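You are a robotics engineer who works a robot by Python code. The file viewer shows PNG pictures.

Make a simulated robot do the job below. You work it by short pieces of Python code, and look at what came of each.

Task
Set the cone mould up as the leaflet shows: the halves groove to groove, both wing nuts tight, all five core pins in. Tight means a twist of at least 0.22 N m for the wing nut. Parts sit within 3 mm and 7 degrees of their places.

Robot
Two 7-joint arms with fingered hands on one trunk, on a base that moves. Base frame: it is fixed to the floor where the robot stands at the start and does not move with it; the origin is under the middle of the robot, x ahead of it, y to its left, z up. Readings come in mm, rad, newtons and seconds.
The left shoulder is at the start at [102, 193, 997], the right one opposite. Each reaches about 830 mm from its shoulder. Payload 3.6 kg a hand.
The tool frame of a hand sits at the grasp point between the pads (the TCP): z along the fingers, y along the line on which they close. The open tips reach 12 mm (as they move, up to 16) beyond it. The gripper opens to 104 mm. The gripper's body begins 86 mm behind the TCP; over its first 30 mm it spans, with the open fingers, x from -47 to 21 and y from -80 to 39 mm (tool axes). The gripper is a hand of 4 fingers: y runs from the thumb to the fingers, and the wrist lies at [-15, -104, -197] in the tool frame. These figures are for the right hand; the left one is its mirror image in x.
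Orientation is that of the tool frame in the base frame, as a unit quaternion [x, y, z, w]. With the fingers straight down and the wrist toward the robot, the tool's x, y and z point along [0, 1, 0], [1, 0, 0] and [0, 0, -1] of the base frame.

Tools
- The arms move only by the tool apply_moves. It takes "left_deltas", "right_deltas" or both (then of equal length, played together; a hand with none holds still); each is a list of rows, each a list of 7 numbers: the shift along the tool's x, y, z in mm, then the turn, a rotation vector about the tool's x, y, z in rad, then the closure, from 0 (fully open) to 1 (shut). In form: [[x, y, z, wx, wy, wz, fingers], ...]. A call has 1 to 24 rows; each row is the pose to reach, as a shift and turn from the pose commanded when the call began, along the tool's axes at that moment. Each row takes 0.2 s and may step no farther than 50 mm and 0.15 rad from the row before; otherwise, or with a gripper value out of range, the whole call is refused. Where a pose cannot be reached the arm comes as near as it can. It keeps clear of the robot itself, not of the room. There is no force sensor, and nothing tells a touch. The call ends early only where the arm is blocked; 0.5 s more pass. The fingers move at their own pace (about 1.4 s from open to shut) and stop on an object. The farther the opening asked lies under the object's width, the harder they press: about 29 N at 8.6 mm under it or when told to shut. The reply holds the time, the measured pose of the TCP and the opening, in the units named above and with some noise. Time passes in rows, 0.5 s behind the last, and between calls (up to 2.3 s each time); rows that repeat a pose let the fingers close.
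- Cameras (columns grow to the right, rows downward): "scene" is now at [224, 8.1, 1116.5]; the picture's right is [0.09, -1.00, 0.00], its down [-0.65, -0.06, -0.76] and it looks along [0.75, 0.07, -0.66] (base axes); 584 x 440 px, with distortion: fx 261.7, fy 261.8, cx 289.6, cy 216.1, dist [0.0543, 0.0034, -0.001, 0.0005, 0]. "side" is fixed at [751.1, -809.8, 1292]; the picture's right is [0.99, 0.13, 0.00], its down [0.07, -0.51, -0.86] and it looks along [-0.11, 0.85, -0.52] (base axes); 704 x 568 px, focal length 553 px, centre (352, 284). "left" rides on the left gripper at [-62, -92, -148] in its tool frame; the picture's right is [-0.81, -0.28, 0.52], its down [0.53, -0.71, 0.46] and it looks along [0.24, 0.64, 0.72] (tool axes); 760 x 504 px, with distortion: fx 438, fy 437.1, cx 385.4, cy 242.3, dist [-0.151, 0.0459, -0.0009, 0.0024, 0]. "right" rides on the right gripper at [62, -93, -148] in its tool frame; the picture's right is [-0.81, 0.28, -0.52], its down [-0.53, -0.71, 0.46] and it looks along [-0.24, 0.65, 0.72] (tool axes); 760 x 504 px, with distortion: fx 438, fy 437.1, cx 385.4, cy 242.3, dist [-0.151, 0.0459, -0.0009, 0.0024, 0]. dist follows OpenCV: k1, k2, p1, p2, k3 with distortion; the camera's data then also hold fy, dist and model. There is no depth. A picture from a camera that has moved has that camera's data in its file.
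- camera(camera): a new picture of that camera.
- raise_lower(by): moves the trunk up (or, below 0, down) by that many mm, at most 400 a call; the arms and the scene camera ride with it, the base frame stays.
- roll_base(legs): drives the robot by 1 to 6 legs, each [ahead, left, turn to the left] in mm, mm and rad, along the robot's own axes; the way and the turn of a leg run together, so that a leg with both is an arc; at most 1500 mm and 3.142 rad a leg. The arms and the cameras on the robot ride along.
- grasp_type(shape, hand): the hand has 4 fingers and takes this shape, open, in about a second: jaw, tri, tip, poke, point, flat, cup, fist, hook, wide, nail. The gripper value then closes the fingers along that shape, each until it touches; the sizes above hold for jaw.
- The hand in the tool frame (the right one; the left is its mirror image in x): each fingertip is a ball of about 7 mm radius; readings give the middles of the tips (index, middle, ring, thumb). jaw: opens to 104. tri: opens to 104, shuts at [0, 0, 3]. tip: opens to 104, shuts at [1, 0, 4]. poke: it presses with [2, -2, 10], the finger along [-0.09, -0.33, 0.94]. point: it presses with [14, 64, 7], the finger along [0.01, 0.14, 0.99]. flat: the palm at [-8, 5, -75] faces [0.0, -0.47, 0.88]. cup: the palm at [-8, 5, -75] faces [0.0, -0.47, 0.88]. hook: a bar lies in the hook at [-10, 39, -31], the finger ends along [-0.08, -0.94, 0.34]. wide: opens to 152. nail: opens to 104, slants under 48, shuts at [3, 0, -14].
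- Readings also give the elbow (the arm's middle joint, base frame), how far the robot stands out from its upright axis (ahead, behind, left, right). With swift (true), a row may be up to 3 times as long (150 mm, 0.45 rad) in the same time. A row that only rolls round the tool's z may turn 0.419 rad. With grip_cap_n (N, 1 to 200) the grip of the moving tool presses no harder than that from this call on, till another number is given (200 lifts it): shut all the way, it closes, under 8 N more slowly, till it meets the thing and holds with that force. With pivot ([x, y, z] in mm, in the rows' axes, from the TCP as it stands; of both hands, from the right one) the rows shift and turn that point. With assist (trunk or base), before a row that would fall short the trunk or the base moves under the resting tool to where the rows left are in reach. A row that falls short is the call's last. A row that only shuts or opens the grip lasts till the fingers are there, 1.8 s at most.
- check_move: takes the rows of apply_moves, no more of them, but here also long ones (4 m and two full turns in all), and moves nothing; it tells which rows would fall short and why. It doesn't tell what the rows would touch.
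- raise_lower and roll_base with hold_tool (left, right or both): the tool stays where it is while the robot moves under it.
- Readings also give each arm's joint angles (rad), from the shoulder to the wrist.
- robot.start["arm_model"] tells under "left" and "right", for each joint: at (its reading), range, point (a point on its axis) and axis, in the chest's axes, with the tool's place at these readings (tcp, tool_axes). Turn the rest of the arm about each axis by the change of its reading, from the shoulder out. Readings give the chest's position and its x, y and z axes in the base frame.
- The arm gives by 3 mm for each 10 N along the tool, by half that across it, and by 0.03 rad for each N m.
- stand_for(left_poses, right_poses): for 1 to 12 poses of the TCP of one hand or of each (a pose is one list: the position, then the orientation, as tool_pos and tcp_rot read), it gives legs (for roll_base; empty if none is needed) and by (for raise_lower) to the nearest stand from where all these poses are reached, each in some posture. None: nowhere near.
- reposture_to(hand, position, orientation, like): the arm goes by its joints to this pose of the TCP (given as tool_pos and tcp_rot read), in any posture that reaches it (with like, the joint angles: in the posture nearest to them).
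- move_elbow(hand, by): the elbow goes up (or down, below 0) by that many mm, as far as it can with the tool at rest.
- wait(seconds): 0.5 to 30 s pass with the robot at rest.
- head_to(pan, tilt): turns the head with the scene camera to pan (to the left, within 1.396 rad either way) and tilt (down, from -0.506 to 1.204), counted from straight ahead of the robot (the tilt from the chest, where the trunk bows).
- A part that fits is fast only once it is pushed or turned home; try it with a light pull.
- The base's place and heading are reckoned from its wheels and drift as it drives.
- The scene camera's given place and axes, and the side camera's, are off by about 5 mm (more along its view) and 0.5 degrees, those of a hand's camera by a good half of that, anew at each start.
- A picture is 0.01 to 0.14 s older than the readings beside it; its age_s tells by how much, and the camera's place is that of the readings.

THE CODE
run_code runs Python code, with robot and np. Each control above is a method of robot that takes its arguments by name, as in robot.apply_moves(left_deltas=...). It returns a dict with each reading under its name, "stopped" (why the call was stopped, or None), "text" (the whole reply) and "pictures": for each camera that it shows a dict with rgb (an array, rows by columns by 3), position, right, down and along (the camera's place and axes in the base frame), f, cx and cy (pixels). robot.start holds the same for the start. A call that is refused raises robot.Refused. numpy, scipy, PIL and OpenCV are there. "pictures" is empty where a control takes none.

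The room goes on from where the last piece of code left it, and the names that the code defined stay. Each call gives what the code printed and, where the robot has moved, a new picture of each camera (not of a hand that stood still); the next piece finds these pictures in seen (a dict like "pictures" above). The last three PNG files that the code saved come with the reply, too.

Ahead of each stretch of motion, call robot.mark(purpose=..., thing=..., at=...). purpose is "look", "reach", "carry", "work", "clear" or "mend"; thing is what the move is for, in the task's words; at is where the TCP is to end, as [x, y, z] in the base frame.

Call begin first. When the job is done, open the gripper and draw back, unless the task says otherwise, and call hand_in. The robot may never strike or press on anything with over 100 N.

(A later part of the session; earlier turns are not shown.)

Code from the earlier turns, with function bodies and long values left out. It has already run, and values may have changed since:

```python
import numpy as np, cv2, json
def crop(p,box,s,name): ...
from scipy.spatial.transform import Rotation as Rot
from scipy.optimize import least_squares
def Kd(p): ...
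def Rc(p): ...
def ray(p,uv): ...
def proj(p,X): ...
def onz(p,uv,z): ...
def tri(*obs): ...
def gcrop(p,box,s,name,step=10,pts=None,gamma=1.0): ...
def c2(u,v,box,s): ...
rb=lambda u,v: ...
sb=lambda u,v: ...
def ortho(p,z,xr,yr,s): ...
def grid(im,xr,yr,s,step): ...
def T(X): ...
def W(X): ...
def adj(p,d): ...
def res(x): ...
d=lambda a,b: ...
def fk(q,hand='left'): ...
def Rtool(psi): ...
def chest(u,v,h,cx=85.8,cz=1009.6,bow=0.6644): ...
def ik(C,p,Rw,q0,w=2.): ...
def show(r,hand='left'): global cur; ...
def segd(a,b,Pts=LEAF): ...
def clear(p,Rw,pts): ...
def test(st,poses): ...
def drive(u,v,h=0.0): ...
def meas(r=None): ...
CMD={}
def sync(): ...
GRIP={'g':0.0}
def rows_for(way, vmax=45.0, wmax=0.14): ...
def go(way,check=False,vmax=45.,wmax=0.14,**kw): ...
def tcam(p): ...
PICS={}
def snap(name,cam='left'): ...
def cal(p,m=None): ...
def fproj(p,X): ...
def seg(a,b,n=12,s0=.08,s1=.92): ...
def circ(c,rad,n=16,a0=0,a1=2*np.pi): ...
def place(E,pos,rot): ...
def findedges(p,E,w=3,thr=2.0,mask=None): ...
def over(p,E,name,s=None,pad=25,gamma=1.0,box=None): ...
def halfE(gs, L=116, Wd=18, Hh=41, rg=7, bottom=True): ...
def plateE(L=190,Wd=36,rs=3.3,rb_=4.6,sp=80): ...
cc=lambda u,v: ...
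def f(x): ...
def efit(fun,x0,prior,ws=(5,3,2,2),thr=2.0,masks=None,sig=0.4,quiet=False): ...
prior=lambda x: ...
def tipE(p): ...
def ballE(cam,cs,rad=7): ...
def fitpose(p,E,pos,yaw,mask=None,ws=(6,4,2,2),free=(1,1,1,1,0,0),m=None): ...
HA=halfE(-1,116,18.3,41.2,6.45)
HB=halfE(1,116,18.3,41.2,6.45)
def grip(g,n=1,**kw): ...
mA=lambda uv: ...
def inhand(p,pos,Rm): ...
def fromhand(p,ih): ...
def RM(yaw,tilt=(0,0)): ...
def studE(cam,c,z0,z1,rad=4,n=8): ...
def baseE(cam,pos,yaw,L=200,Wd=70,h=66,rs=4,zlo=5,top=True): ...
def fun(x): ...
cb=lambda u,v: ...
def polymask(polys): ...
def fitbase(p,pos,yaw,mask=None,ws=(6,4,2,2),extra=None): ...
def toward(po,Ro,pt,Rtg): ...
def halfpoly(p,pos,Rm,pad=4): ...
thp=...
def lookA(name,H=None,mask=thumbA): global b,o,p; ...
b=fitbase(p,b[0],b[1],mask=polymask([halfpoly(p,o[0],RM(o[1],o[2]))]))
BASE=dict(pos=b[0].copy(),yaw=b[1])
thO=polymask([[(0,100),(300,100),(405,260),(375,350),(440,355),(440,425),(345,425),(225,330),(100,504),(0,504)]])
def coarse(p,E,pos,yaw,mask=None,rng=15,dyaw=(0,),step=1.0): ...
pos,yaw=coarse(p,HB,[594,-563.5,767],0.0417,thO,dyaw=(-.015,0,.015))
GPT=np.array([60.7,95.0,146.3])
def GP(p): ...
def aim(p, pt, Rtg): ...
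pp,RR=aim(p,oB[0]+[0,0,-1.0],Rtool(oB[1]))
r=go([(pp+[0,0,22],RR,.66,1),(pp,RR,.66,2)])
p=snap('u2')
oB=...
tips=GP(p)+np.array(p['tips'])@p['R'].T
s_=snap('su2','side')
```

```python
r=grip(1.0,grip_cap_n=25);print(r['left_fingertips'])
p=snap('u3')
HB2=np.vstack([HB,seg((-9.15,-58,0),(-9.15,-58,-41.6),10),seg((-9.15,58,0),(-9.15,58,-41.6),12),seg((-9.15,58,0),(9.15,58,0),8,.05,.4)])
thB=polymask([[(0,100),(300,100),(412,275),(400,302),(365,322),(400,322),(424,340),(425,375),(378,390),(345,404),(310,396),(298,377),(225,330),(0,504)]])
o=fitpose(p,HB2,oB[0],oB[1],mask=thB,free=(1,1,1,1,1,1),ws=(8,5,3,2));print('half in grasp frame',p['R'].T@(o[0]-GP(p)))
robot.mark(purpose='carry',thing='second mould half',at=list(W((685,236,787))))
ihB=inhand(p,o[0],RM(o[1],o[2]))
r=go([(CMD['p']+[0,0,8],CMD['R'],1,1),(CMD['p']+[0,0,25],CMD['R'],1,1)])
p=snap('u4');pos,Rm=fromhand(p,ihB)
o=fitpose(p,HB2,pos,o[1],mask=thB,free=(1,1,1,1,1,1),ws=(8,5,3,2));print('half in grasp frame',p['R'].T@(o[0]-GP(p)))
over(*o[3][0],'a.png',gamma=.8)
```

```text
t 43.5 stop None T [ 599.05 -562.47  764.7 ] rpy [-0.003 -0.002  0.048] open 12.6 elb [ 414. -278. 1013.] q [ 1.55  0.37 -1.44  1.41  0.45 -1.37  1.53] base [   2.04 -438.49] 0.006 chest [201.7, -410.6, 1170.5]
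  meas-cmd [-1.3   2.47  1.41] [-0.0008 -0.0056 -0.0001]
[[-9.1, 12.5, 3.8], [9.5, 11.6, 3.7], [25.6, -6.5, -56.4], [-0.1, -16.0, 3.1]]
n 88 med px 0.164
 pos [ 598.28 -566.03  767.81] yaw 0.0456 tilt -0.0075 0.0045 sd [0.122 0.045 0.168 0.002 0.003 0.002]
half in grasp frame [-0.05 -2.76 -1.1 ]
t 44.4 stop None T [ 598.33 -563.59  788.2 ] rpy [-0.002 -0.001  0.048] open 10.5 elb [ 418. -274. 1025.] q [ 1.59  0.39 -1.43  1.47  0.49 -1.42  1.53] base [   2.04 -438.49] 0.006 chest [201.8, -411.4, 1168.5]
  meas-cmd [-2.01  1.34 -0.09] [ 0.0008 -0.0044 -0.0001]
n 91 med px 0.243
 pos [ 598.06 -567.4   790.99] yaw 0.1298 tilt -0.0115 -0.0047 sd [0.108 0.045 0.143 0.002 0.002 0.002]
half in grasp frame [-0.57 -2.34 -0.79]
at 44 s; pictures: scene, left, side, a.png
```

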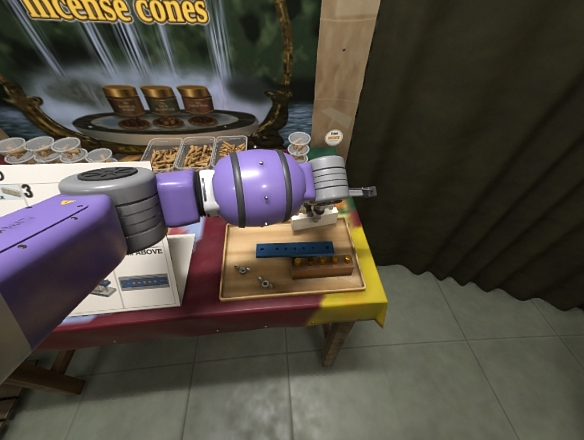

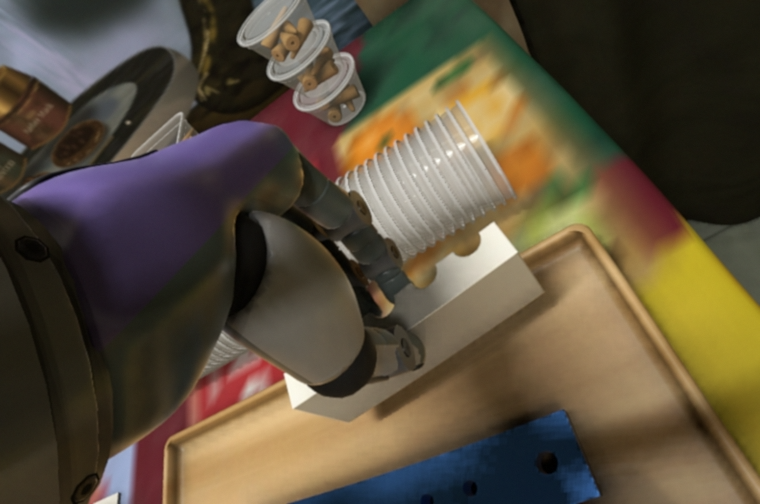

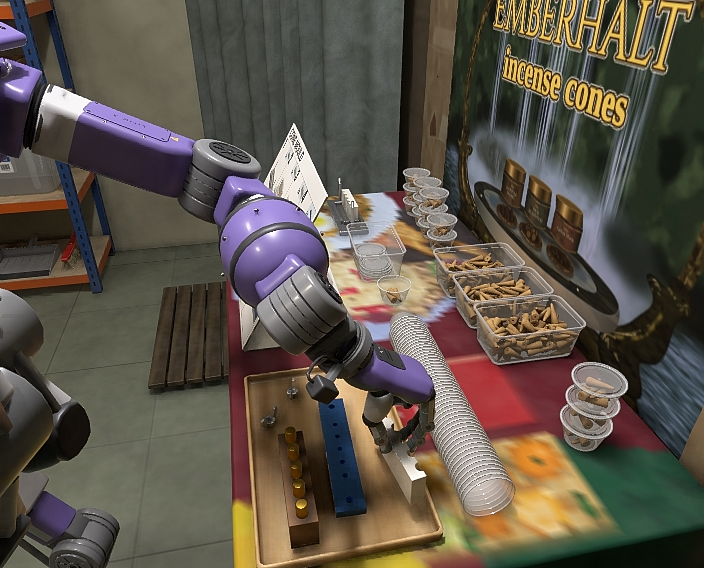

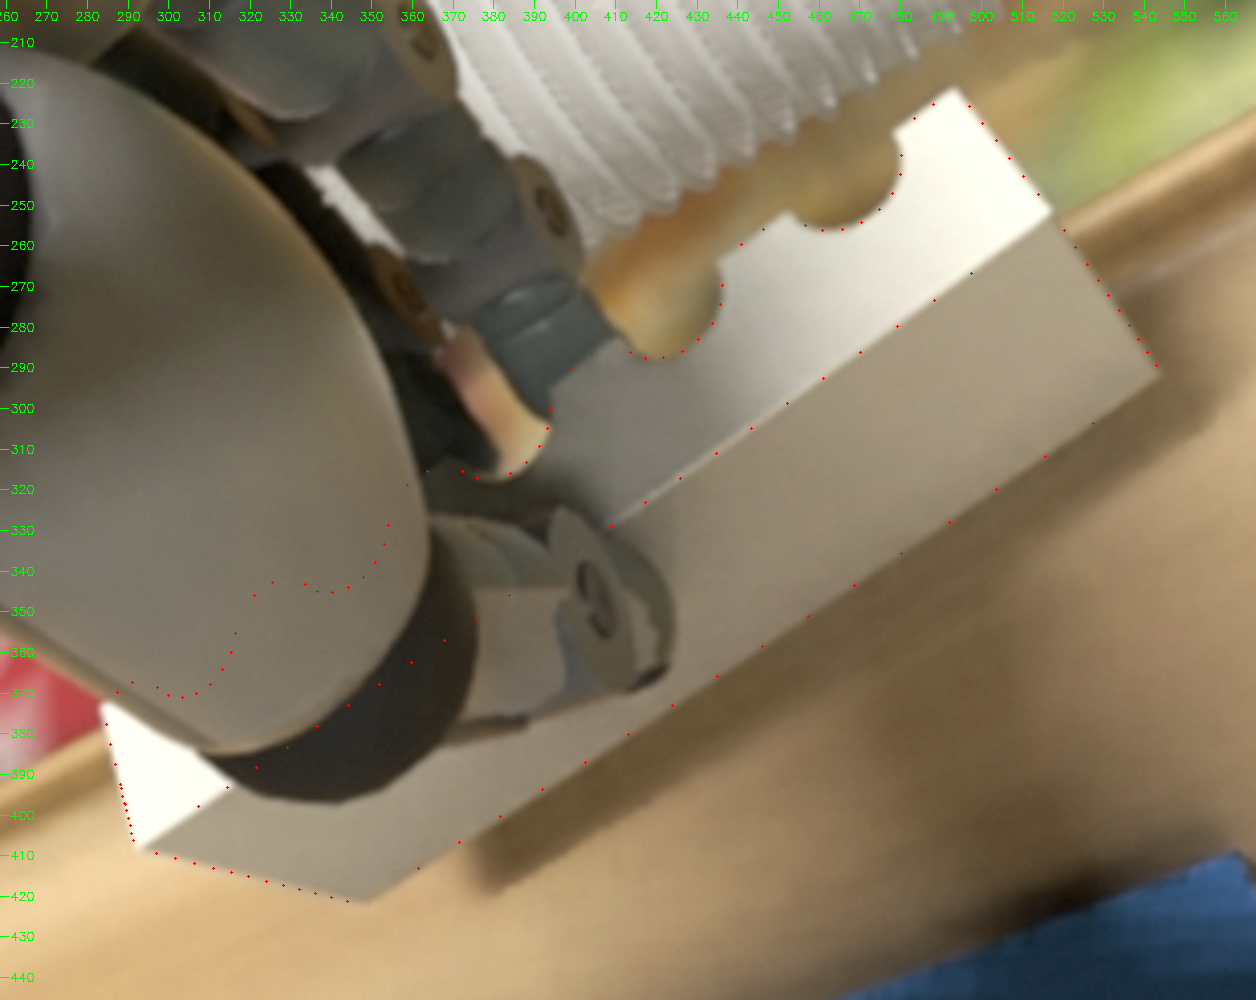

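```python
ihB=inhand(p,o[0],RM(o[1],o[2]))
r=go([((595,-545,860),Rtool(0.02),1),((578,-390,1068),Rtool(-0.09),1)])
p=snap('u5');pos,Rm=fromhand(p,ihB);e=Rot.from_matrix(Rm).as_euler('zxy')
o=fitpose(p,HB2,pos,e[0],mask=thB,free=(1,1,1,1,1,1),ws=(8,5,3,2));hg=p['R'].T@(o[0]-GP(p));print('half in grasp frame',hg)
ihB=inhand(p,o[0],RM(o[1],o[2]))
if abs(hg[2]+.8)<1.5:
    r=drive(115,140)
    p=snap('m5')
```

```text
t 46.5 stop None T [ 577.24 -390.14 1069.8 ] rpy [-0.002  0.006 -0.095] open 10.6 elb [ 400. -110. 1152.] q [ 1.98  0.98 -1.08  2.02  1.09 -1.73  1.12] base [   2.04 -438.49] 0.006 chest [202.8, -411.6, 1166.6]
  meas-cmd [-0.76 -0.14  1.8 ] [-0.0016  0.0061 -0.005 ]
n 89 med px 0.16
 pos [ 576.94 -392.96 1072.06] yaw -0.1375 tilt -0.0395 0.0356 sd [0.127 0.04  0.192 0.002 0.003 0.002]
half in grasp frame [ 0.2  -1.98 -2.14]
t 52.4 stop None T [ 695.03  211.89 1068.  ] rpy [-0.001  0.002 -0.085] open 9.3 elb [ 513.  491. 1153.] q [ 1.98  0.98 -1.08  2.02  1.09 -1.73  1.12] base [124.91 158.69] 0.019 chest [117.0, 191.5, 1166.7]
at 52 s; pictures: scene, right, left, side
```

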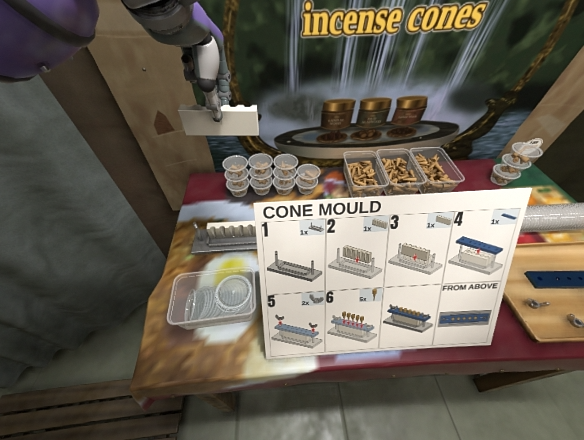

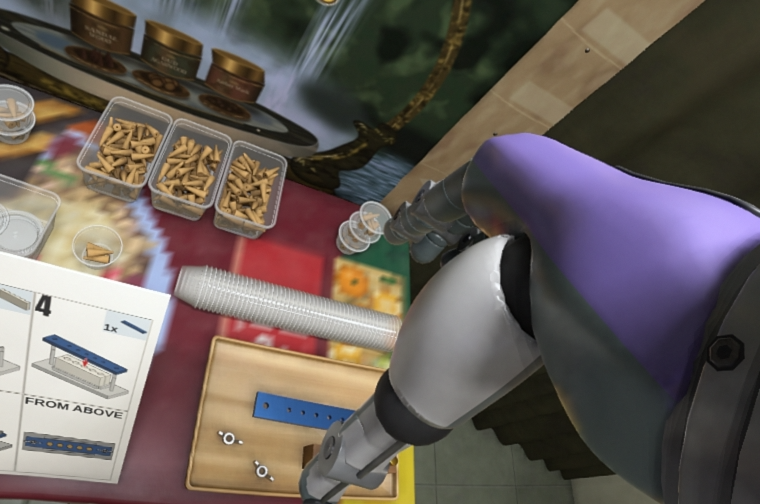

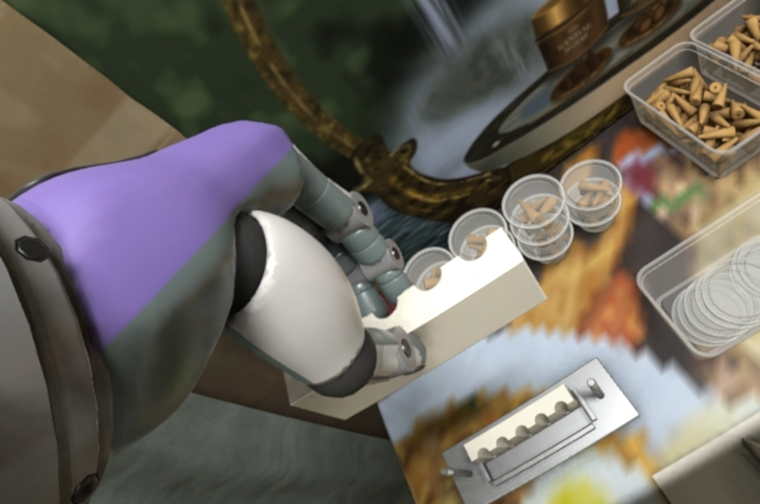

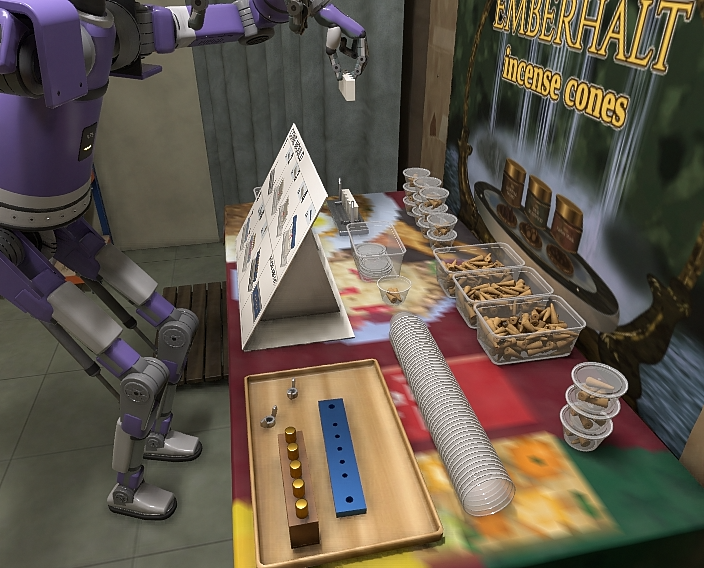

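```python
p=PICS['m5']
pos,Rm=fromhand(p,ihB);e=Rot.from_matrix(Rm).as_euler('zxy')
o=fitpose(p,HB2,pos,e[0],mask=thB,free=(1,1,1,1,1,1),ws=(10,6,3,2));hg=p['R'].T@(o[0]-GP(p));print('half in grasp frame',hg,p['tips'])
ihB=inhand(p,o[0],RM(o[1],o[2]))
over(*o[3][0],'b.png',gamma=.8)
A0=BASE['pos']+RM(BASE['yaw'])@[9.5,0,42]
mB=polymask([thp,halfpoly(p,o[0],RM(o[1],o[2]))])
pos,yaw=coarse(p,HA,A0,BASE['yaw'],mB,rng=20,dyaw=(-.02,0,.02))
oA=fitpose(p,HA,pos,yaw,mask=mB)
b=fitbase(p,oA[0]-RM(oA[1])@[9.5,0,42],oA[1],mask=polymask([halfpoly(p,oA[0],RM(oA[1]))]))
over(p,np.vstack([b[2],oA[3][0][1]]),'a.png',gamma=.8)
```

```text
n 94 med px 0.129
 pos [ 692.4   207.64 1070.45] yaw -0.0443 tilt 0.0131 -0.0060 sd [0.087 0.043 0.127 0.002 0.002 0.002]
half in grasp frame [-1.54 -3.44 -0.77] [[-8.1, 11.4, 4.3], [6.9, 10.3, 2.3], [26.3, -4.6, -65.2], [-1.2, -15.6, 2.8]]
coarse (np.float64(1559.9041156163655), np.float64(0.0), np.float64(2.0), 0.02)
n 104 med px 0.088
 pos [704.79 237.36 775.98] yaw -0.0026 tilt 0.0000 -0.0000 sd [0.18  0.149 0.725 0.001 0.    0.   ]
n 116 med px 0.211
 base [695.25 237.25 732.66] yaw -0.0049 [0.089 0.072 0.328 0.001]
at 52 s; pictures: b.png, a.png
```

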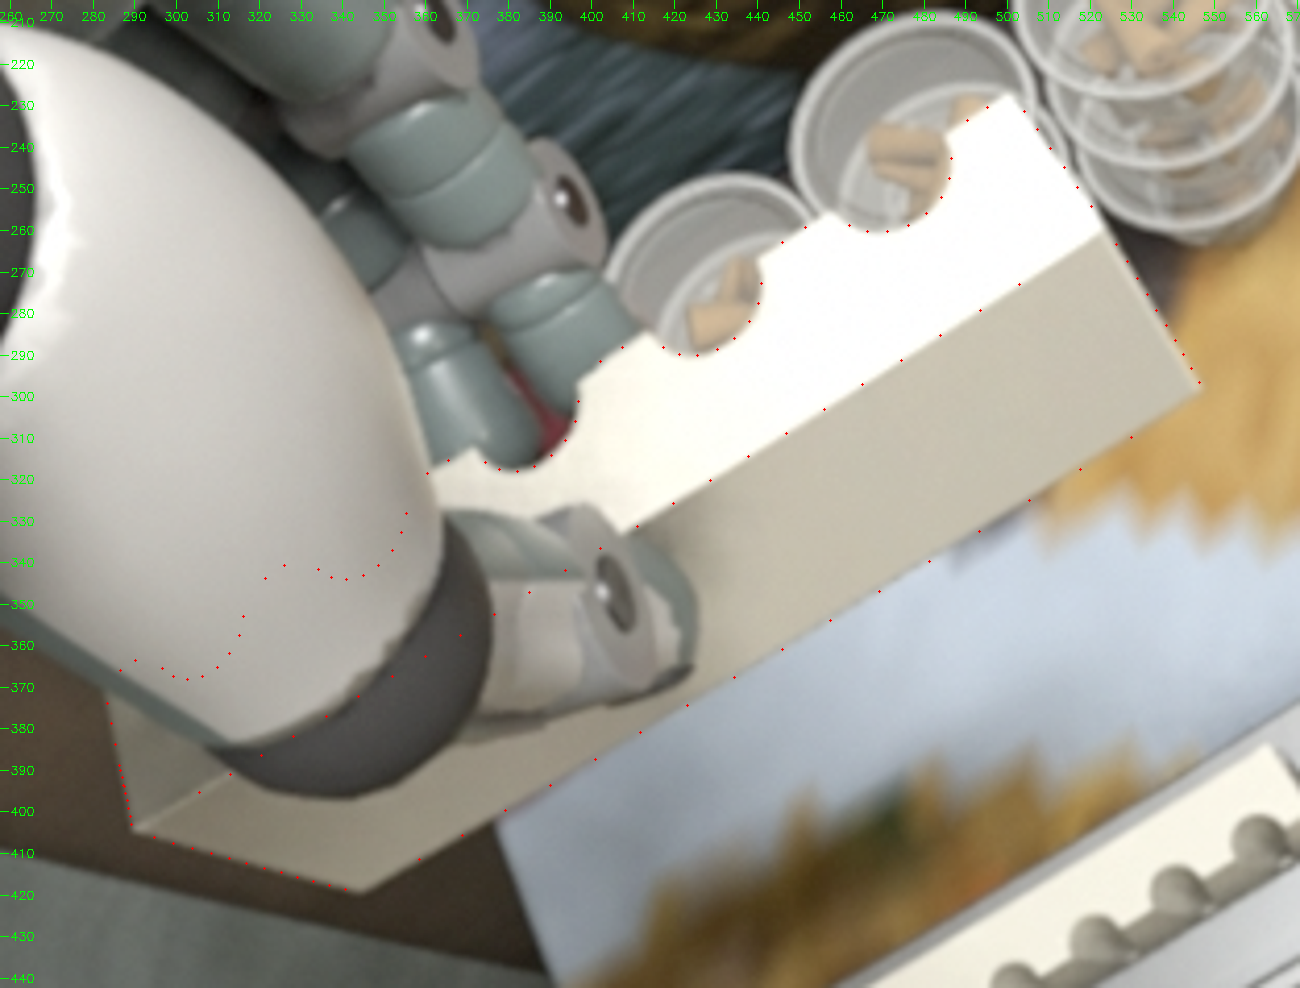

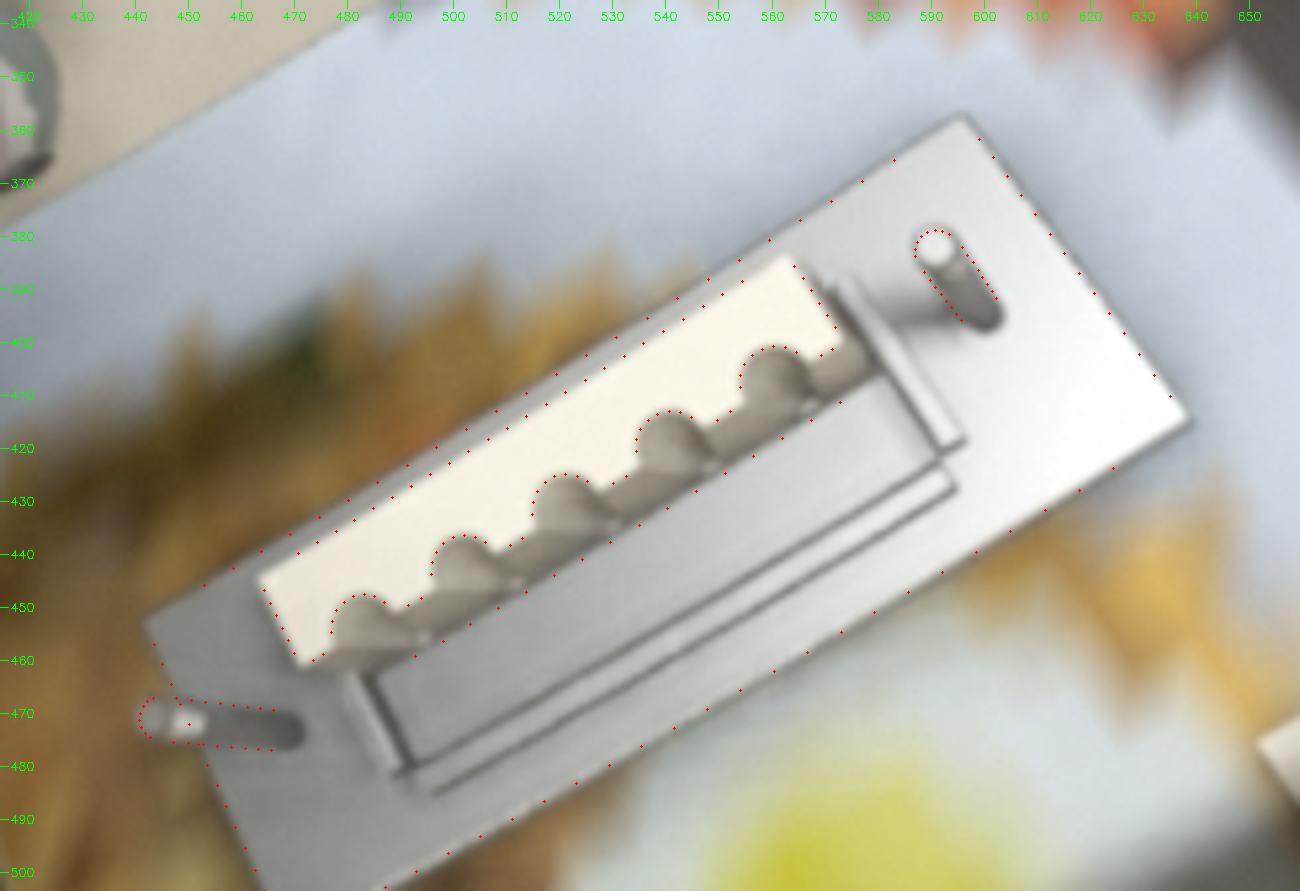

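```python
def slotB(oA,du=0,dv=0,dz=0): return oA[0]+RM(oA[1])@[-18.5+du,dv,dz]
pp,RR=toward(o[0],RM(o[1],o[2]),slotB(oA,-2.5,9,48),RM(oA[1]));print(pp)
r=go([((705,258,1020),RR,1),((702,258,900),RR,1),(pp,RR,1,3)])
def lookB(name):
    global o,oA,p,ihB,b
    p=snap(name)
    pos,Rm=fromhand(p,ihB);e=Rot.from_matrix(Rm).as_euler('zxy')
    o=fitpose(p,HB2,pos,e[0],mask=thB,free=(1,1,1,1,1,1),ws=(10,6,3,2));print('half in grasp frame',p['R'].T@(o[0]-GP(p)))
    ihB=inhand(p,o[0],RM(o[1],o[2]))
    hp=halfpoly(p,o[0],RM(o[1],o[2]),3)
    b=fitbase(p,b[0],b[1],mask=polymask([thp,hp,halfpoly(p,oA[0],RM(oA[1]))]))
    print('rel base',RM(b[1]).T@(o[0]-b[0]),o[1]-b[1])
    over(p,np.vstack([b[2],o[3][0][1],place(HA,b[0]+RM(b[1])@[9.55,0.15,42.2],b[1])]),'a.png',gamma=.8)
lookB('m6')
```

```text
[686.25 250.74 821.46]
t 54.4 stop None T [685.7  252.22 821.3 ] rpy [-0.012  0.003 -0.042] open 9.3 elb [ 463.  535. 1068.] q [ 1.45  1.12 -1.29  2.05  0.58 -1.23  1.35] base [124.88 158.91] 0.019 chest [117.3, 192.1, 1165.2]
  meas-cmd [-0.55  1.48 -0.16] [ 0.0023 -0.0033  0.0012]
n 95 med px 0.175
 pos [685.13 247.97 823.72] yaw 0.0150 tilt 0.0051 -0.0063 sd [0.09  0.046 0.132 0.001 0.002 0.002]
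half in grasp frame [-2.09 -2.89 -0.44]
n 73 med px 0.151
 base [695.09 238.03 735.22] yaw 0.0034 [0.062 0.043 0.137 0.001]
rel base [-9.92  9.97 88.51] 0.011629564136643645
at 54 s; pictures: scene, left, side, a.png
```

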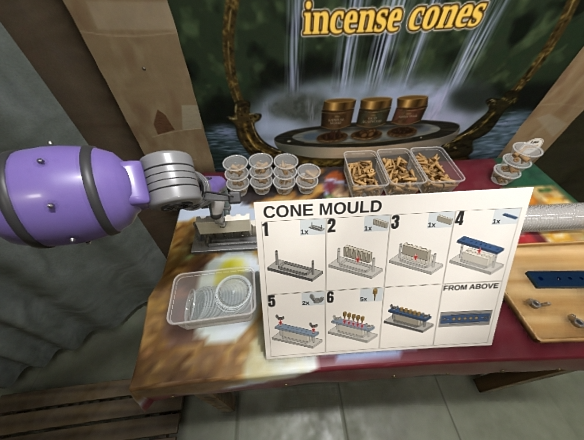

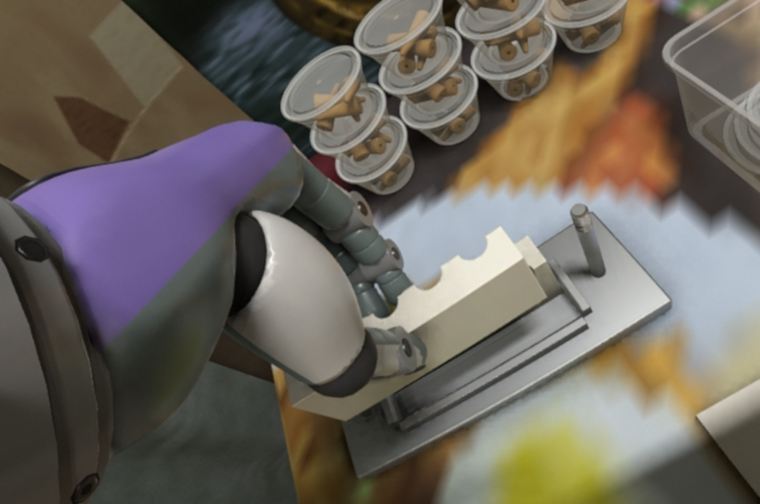

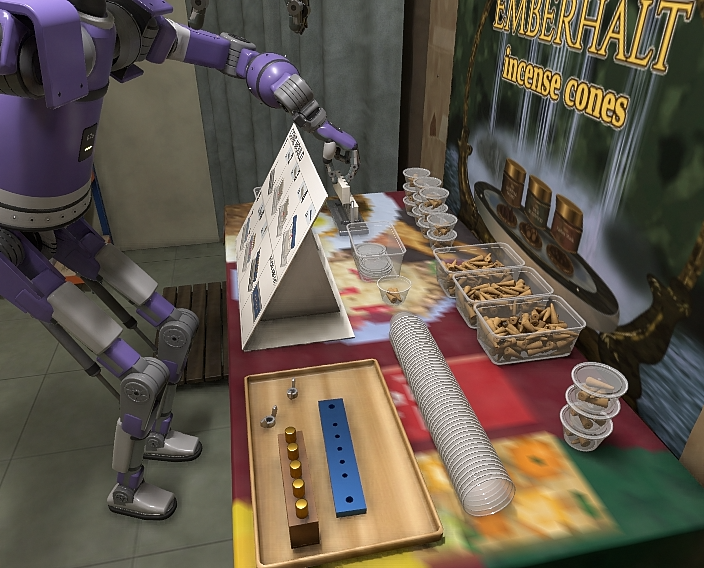

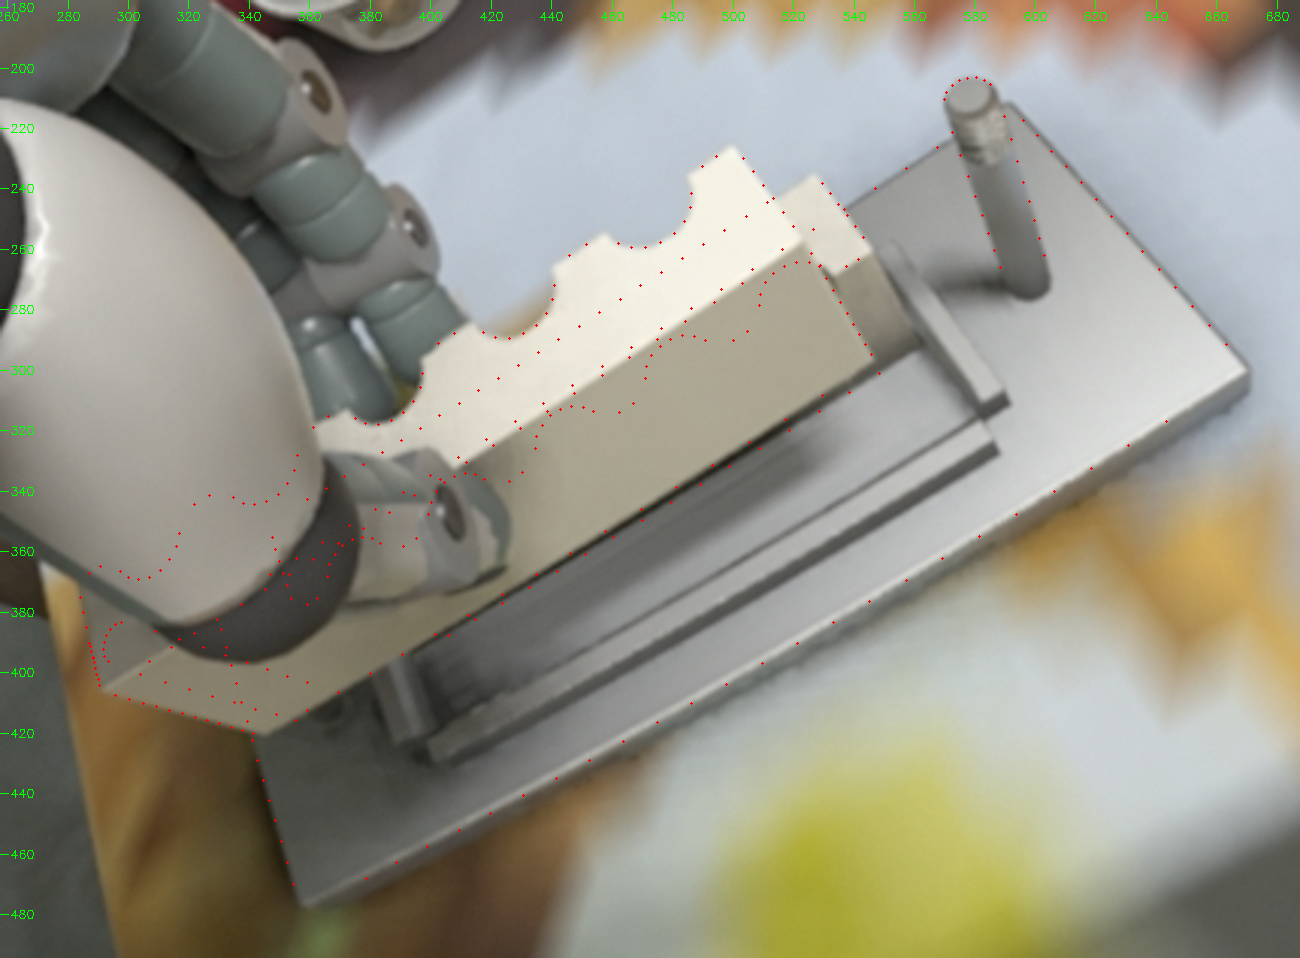

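```python
def relB(du,dv,dz): return toward(o[0],RM(o[1],o[2]),b[0]+RM(b[1])@[du,dv,dz],RM(b[1]-0.003))
p1,RR=relB(-11.2,5,82);p2,_=relB(-11,0.15,66);p3,_=relB(-10.2,0.15,55)
r=go([(p1,RR,1,1),(p2,RR,1,2),(p3,RR,1,2)])
oA=(b[0]+RM(b[1])@[9.55,0.15,42.2],b[1])
lookB('m7')
```

```text
t 55.8 stop None T [683.92 242.57 788.6 ] rpy [-0.023  0.018 -0.055] open 9.3 elb [ 468.  522. 1057.] q [ 1.43  1.07 -1.34  1.98  0.53 -1.16  1.38] base [124.88 158.91] 0.019 chest [117.4, 192.1, 1165.2]
  meas-cmd [-2.11  1.67  0.67] [-0.0028  0.0052  0.003 ]
n 93 med px 0.228
 pos [682.83 237.12 790.76] yaw -0.0342 tilt -0.0162 0.0285 sd [0.094 0.04  0.152 0.002 0.002 0.002]
half in grasp frame [-1.75 -2.85 -0.99]
n 89 med px 0.422
 base [694.77 236.65 734.96] yaw -0.0025 [0.054 0.038 0.095 0.001]
rel base [-11.94   0.44  55.81] -0.03167756127411478
at 56 s; pictures: scene, left, side, a.png
```

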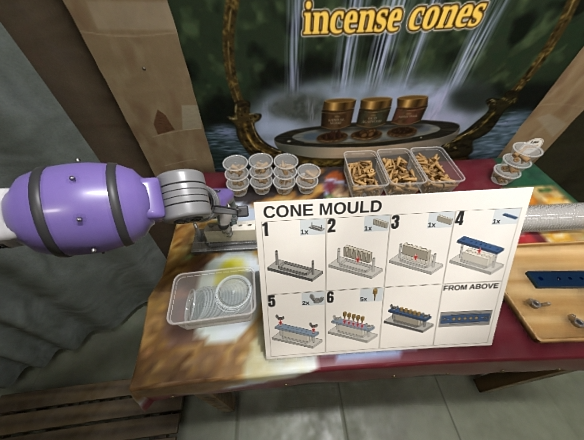

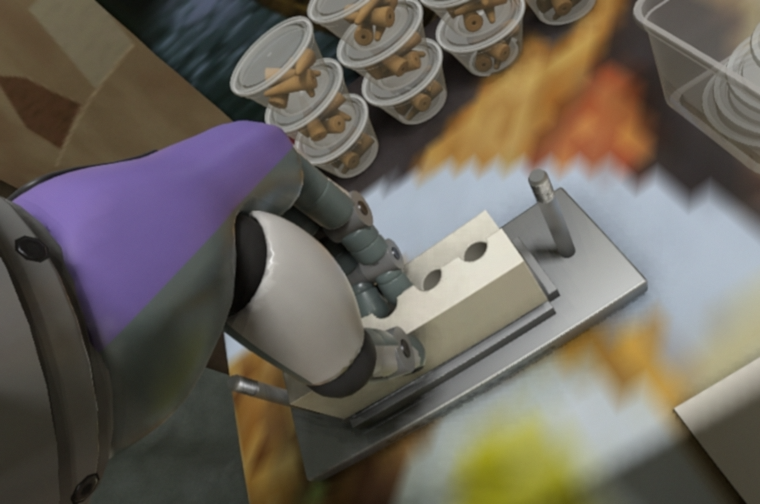

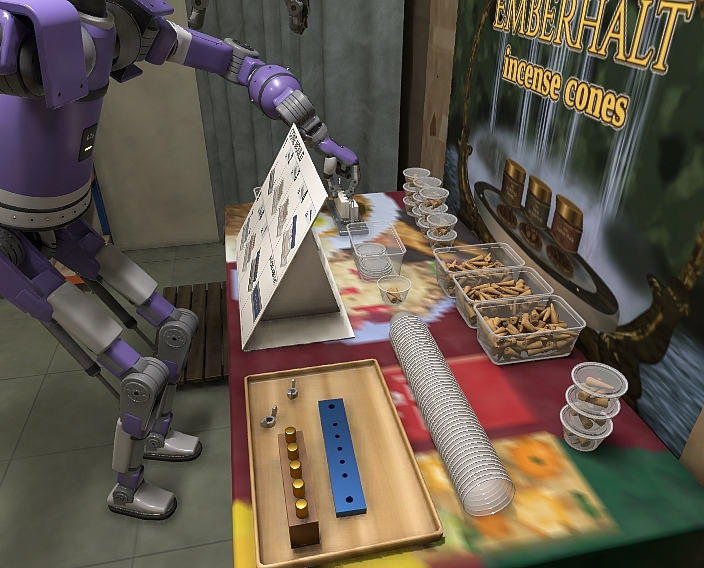

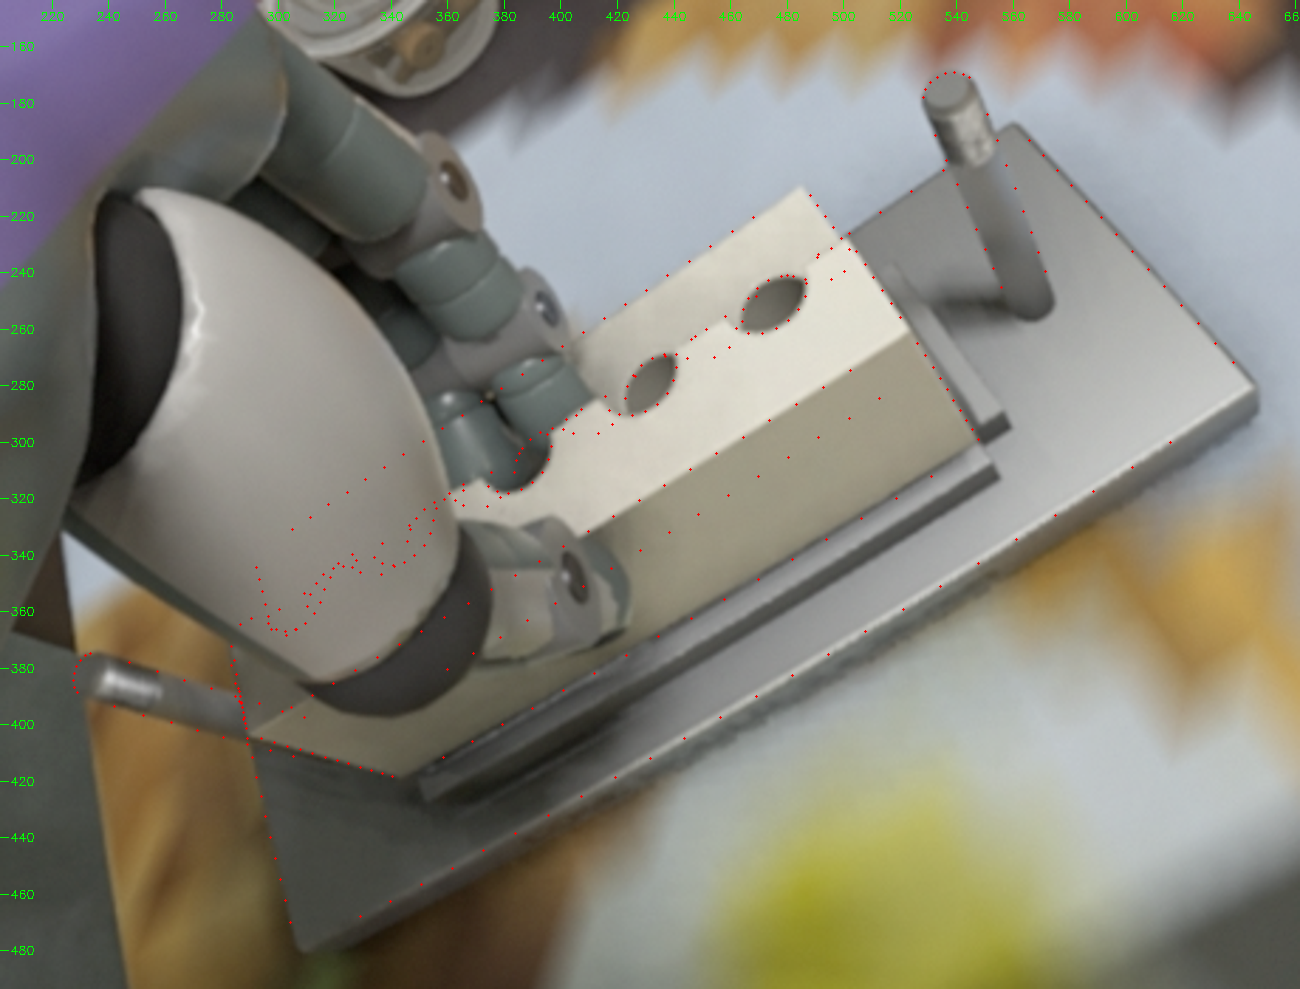

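```python
p1,RR=toward(o[0],RM(o[1]*0.6+b[1]*0.4,o[2]*0.8),b[0]+RM(b[1])@[-8.9,0.15,53.5],RM(b[1]))
r=go([(p1,RR,1,3)])
lookB('m8')
```

```text
t 56.6 stop None T [688.69 239.53 788.2 ] rpy [-0.007 -0.008 -0.035] open 9.4 elb [ 470.  518. 1051.] q [ 1.42  1.05 -1.34  1.98  0.48 -1.2   1.41] base [124.88 158.91] 0.019 chest [117.0, 191.9, 1165.3]
  meas-cmd [-0.38 -1.16  2.46] [-0.0009  0.002   0.0043]
n 93 med px 0.451
 pos [685.67 236.25 791.63] yaw -0.0467 tilt -0.0422 0.0817 sd [0.147 0.05  0.218 0.002 0.003 0.002]
half in grasp frame [-1.65 -4.82 -3.64]
n 87 med px 0.413
 base [696.24 237.13 734.31] yaw -0.0042 [0.053 0.038 0.099 0.001]
rel base [-10.57  -0.92  57.32] -0.04249569504251879
at 57 s; pictures: scene, left, side, a.png
```

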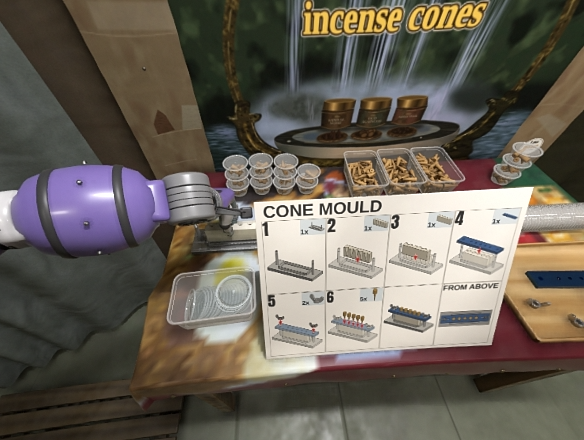

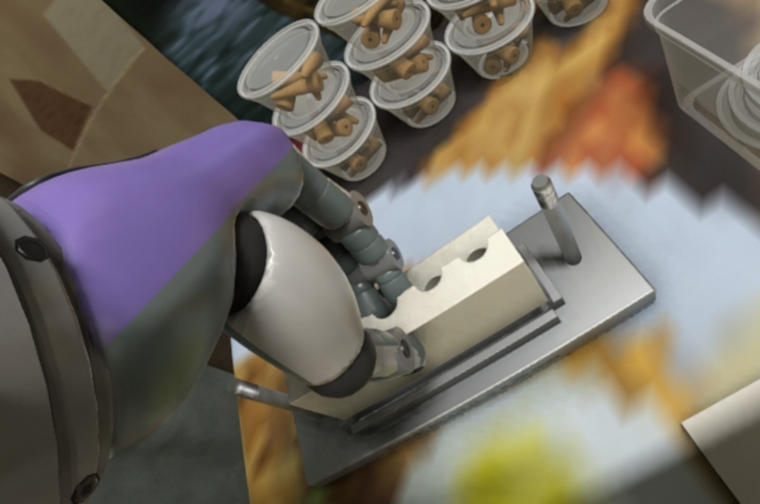

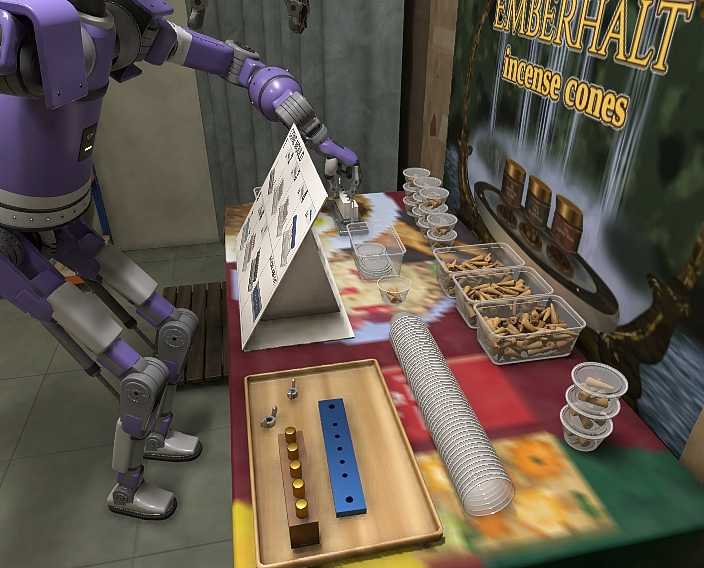

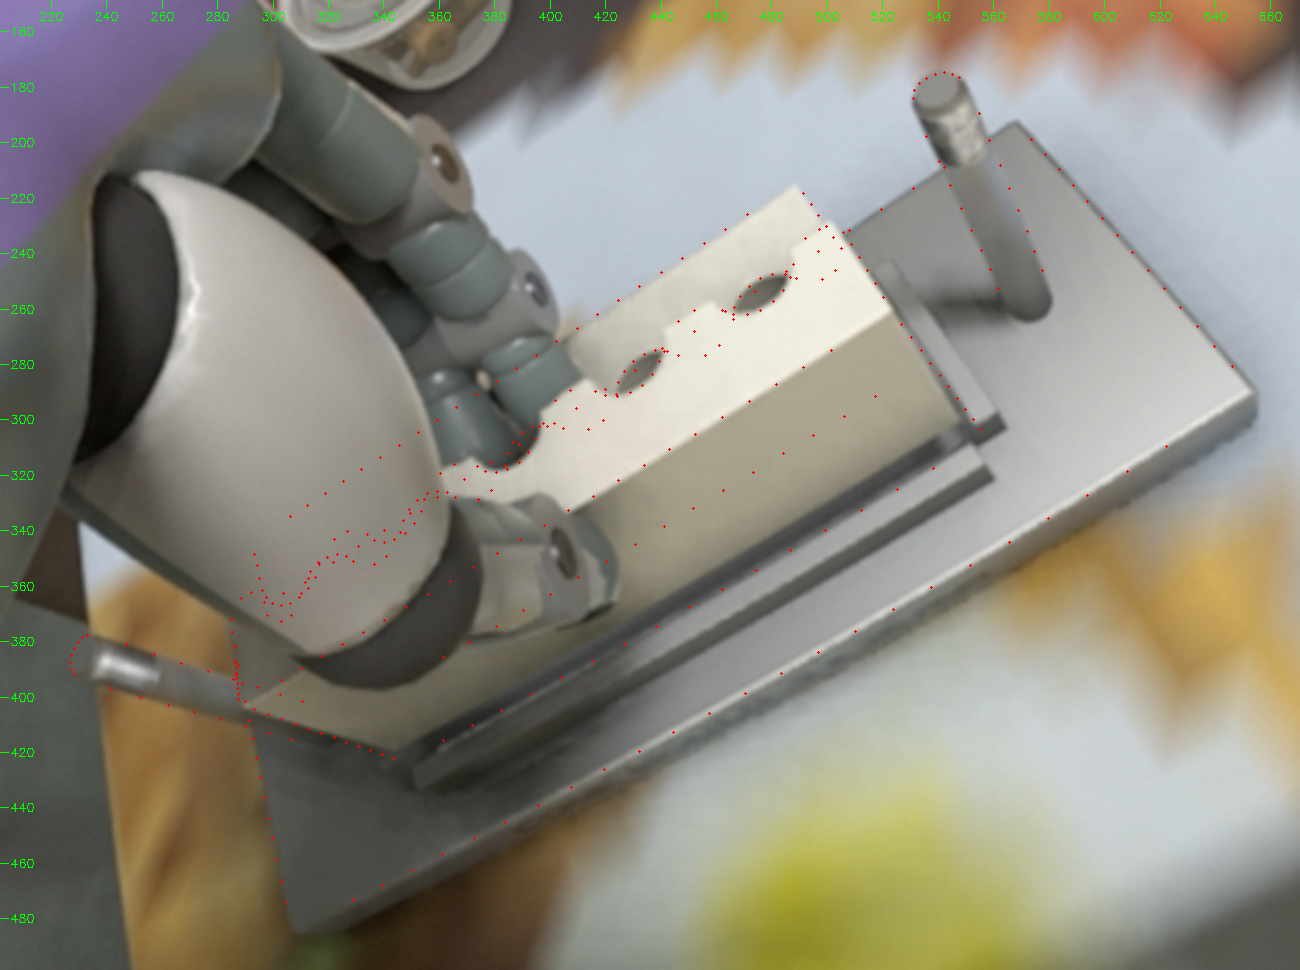

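```python
gcrop(p,(440,200,590,350),7,'b.png')
gcrop(p,(270,350,420,450),8,'c.png',gamma=.6)
# corner based fit
cor={(9.15,-58,0):(502.3,227.8),(-9.15,-58,0):(523.2,261),(-9.15,-58,-41.6):(547,297.5),(-9.15,58,0):(290,404),(-9.15,58,-41.6):(345,419)}
Xl=np.array(list(cor));U=np.array(list(cor.values()))
s=least_squares(lambda x:(fproj(p,Xl@RM(x[3],x[4:]).T+x[:3])-U).ravel(),[686,236,790,0,0,0]);print(s.x,s.fun)
fun=lambda x:[(p,place(HB2,x[:3],RM(x[3],x[4:])))]
x,sd=efit(fun,s.x,lambda x:(x-s.x)/[3,3,3,.05,.05,.05],ws=(2,1.5,1.5),masks=[thB]);print(np.array2string(x,precision=4))
o=(x[:3],x[3],x[4:],fun(x));ihB=inhand(p,o[0],RM(o[1],o[2]))
print('rel base',RM(b[1]).T@(o[0]-b[0]),o[1]-b[1],p['R'].T@(o[0]-GP(p)))
over(*o[3][0],'a.png')
```

```text
[687.65 236.34 788.14   0.     0.01  -0.03] [-1.43 -0.46  1.01 -0.44  0.19  1.24  0.57  0.49 -0.41 -0.79]
n 90 med px 0.101
[687.4184 236.4459 788.7976  -0.0037   0.0072  -0.008 ]
rel base [-8.82 -0.72 54.49] 0.0005046131629626513 [-1.37 -3.1  -0.8 ]
at 57 s; pictures: b.png, c.png, a.png
```

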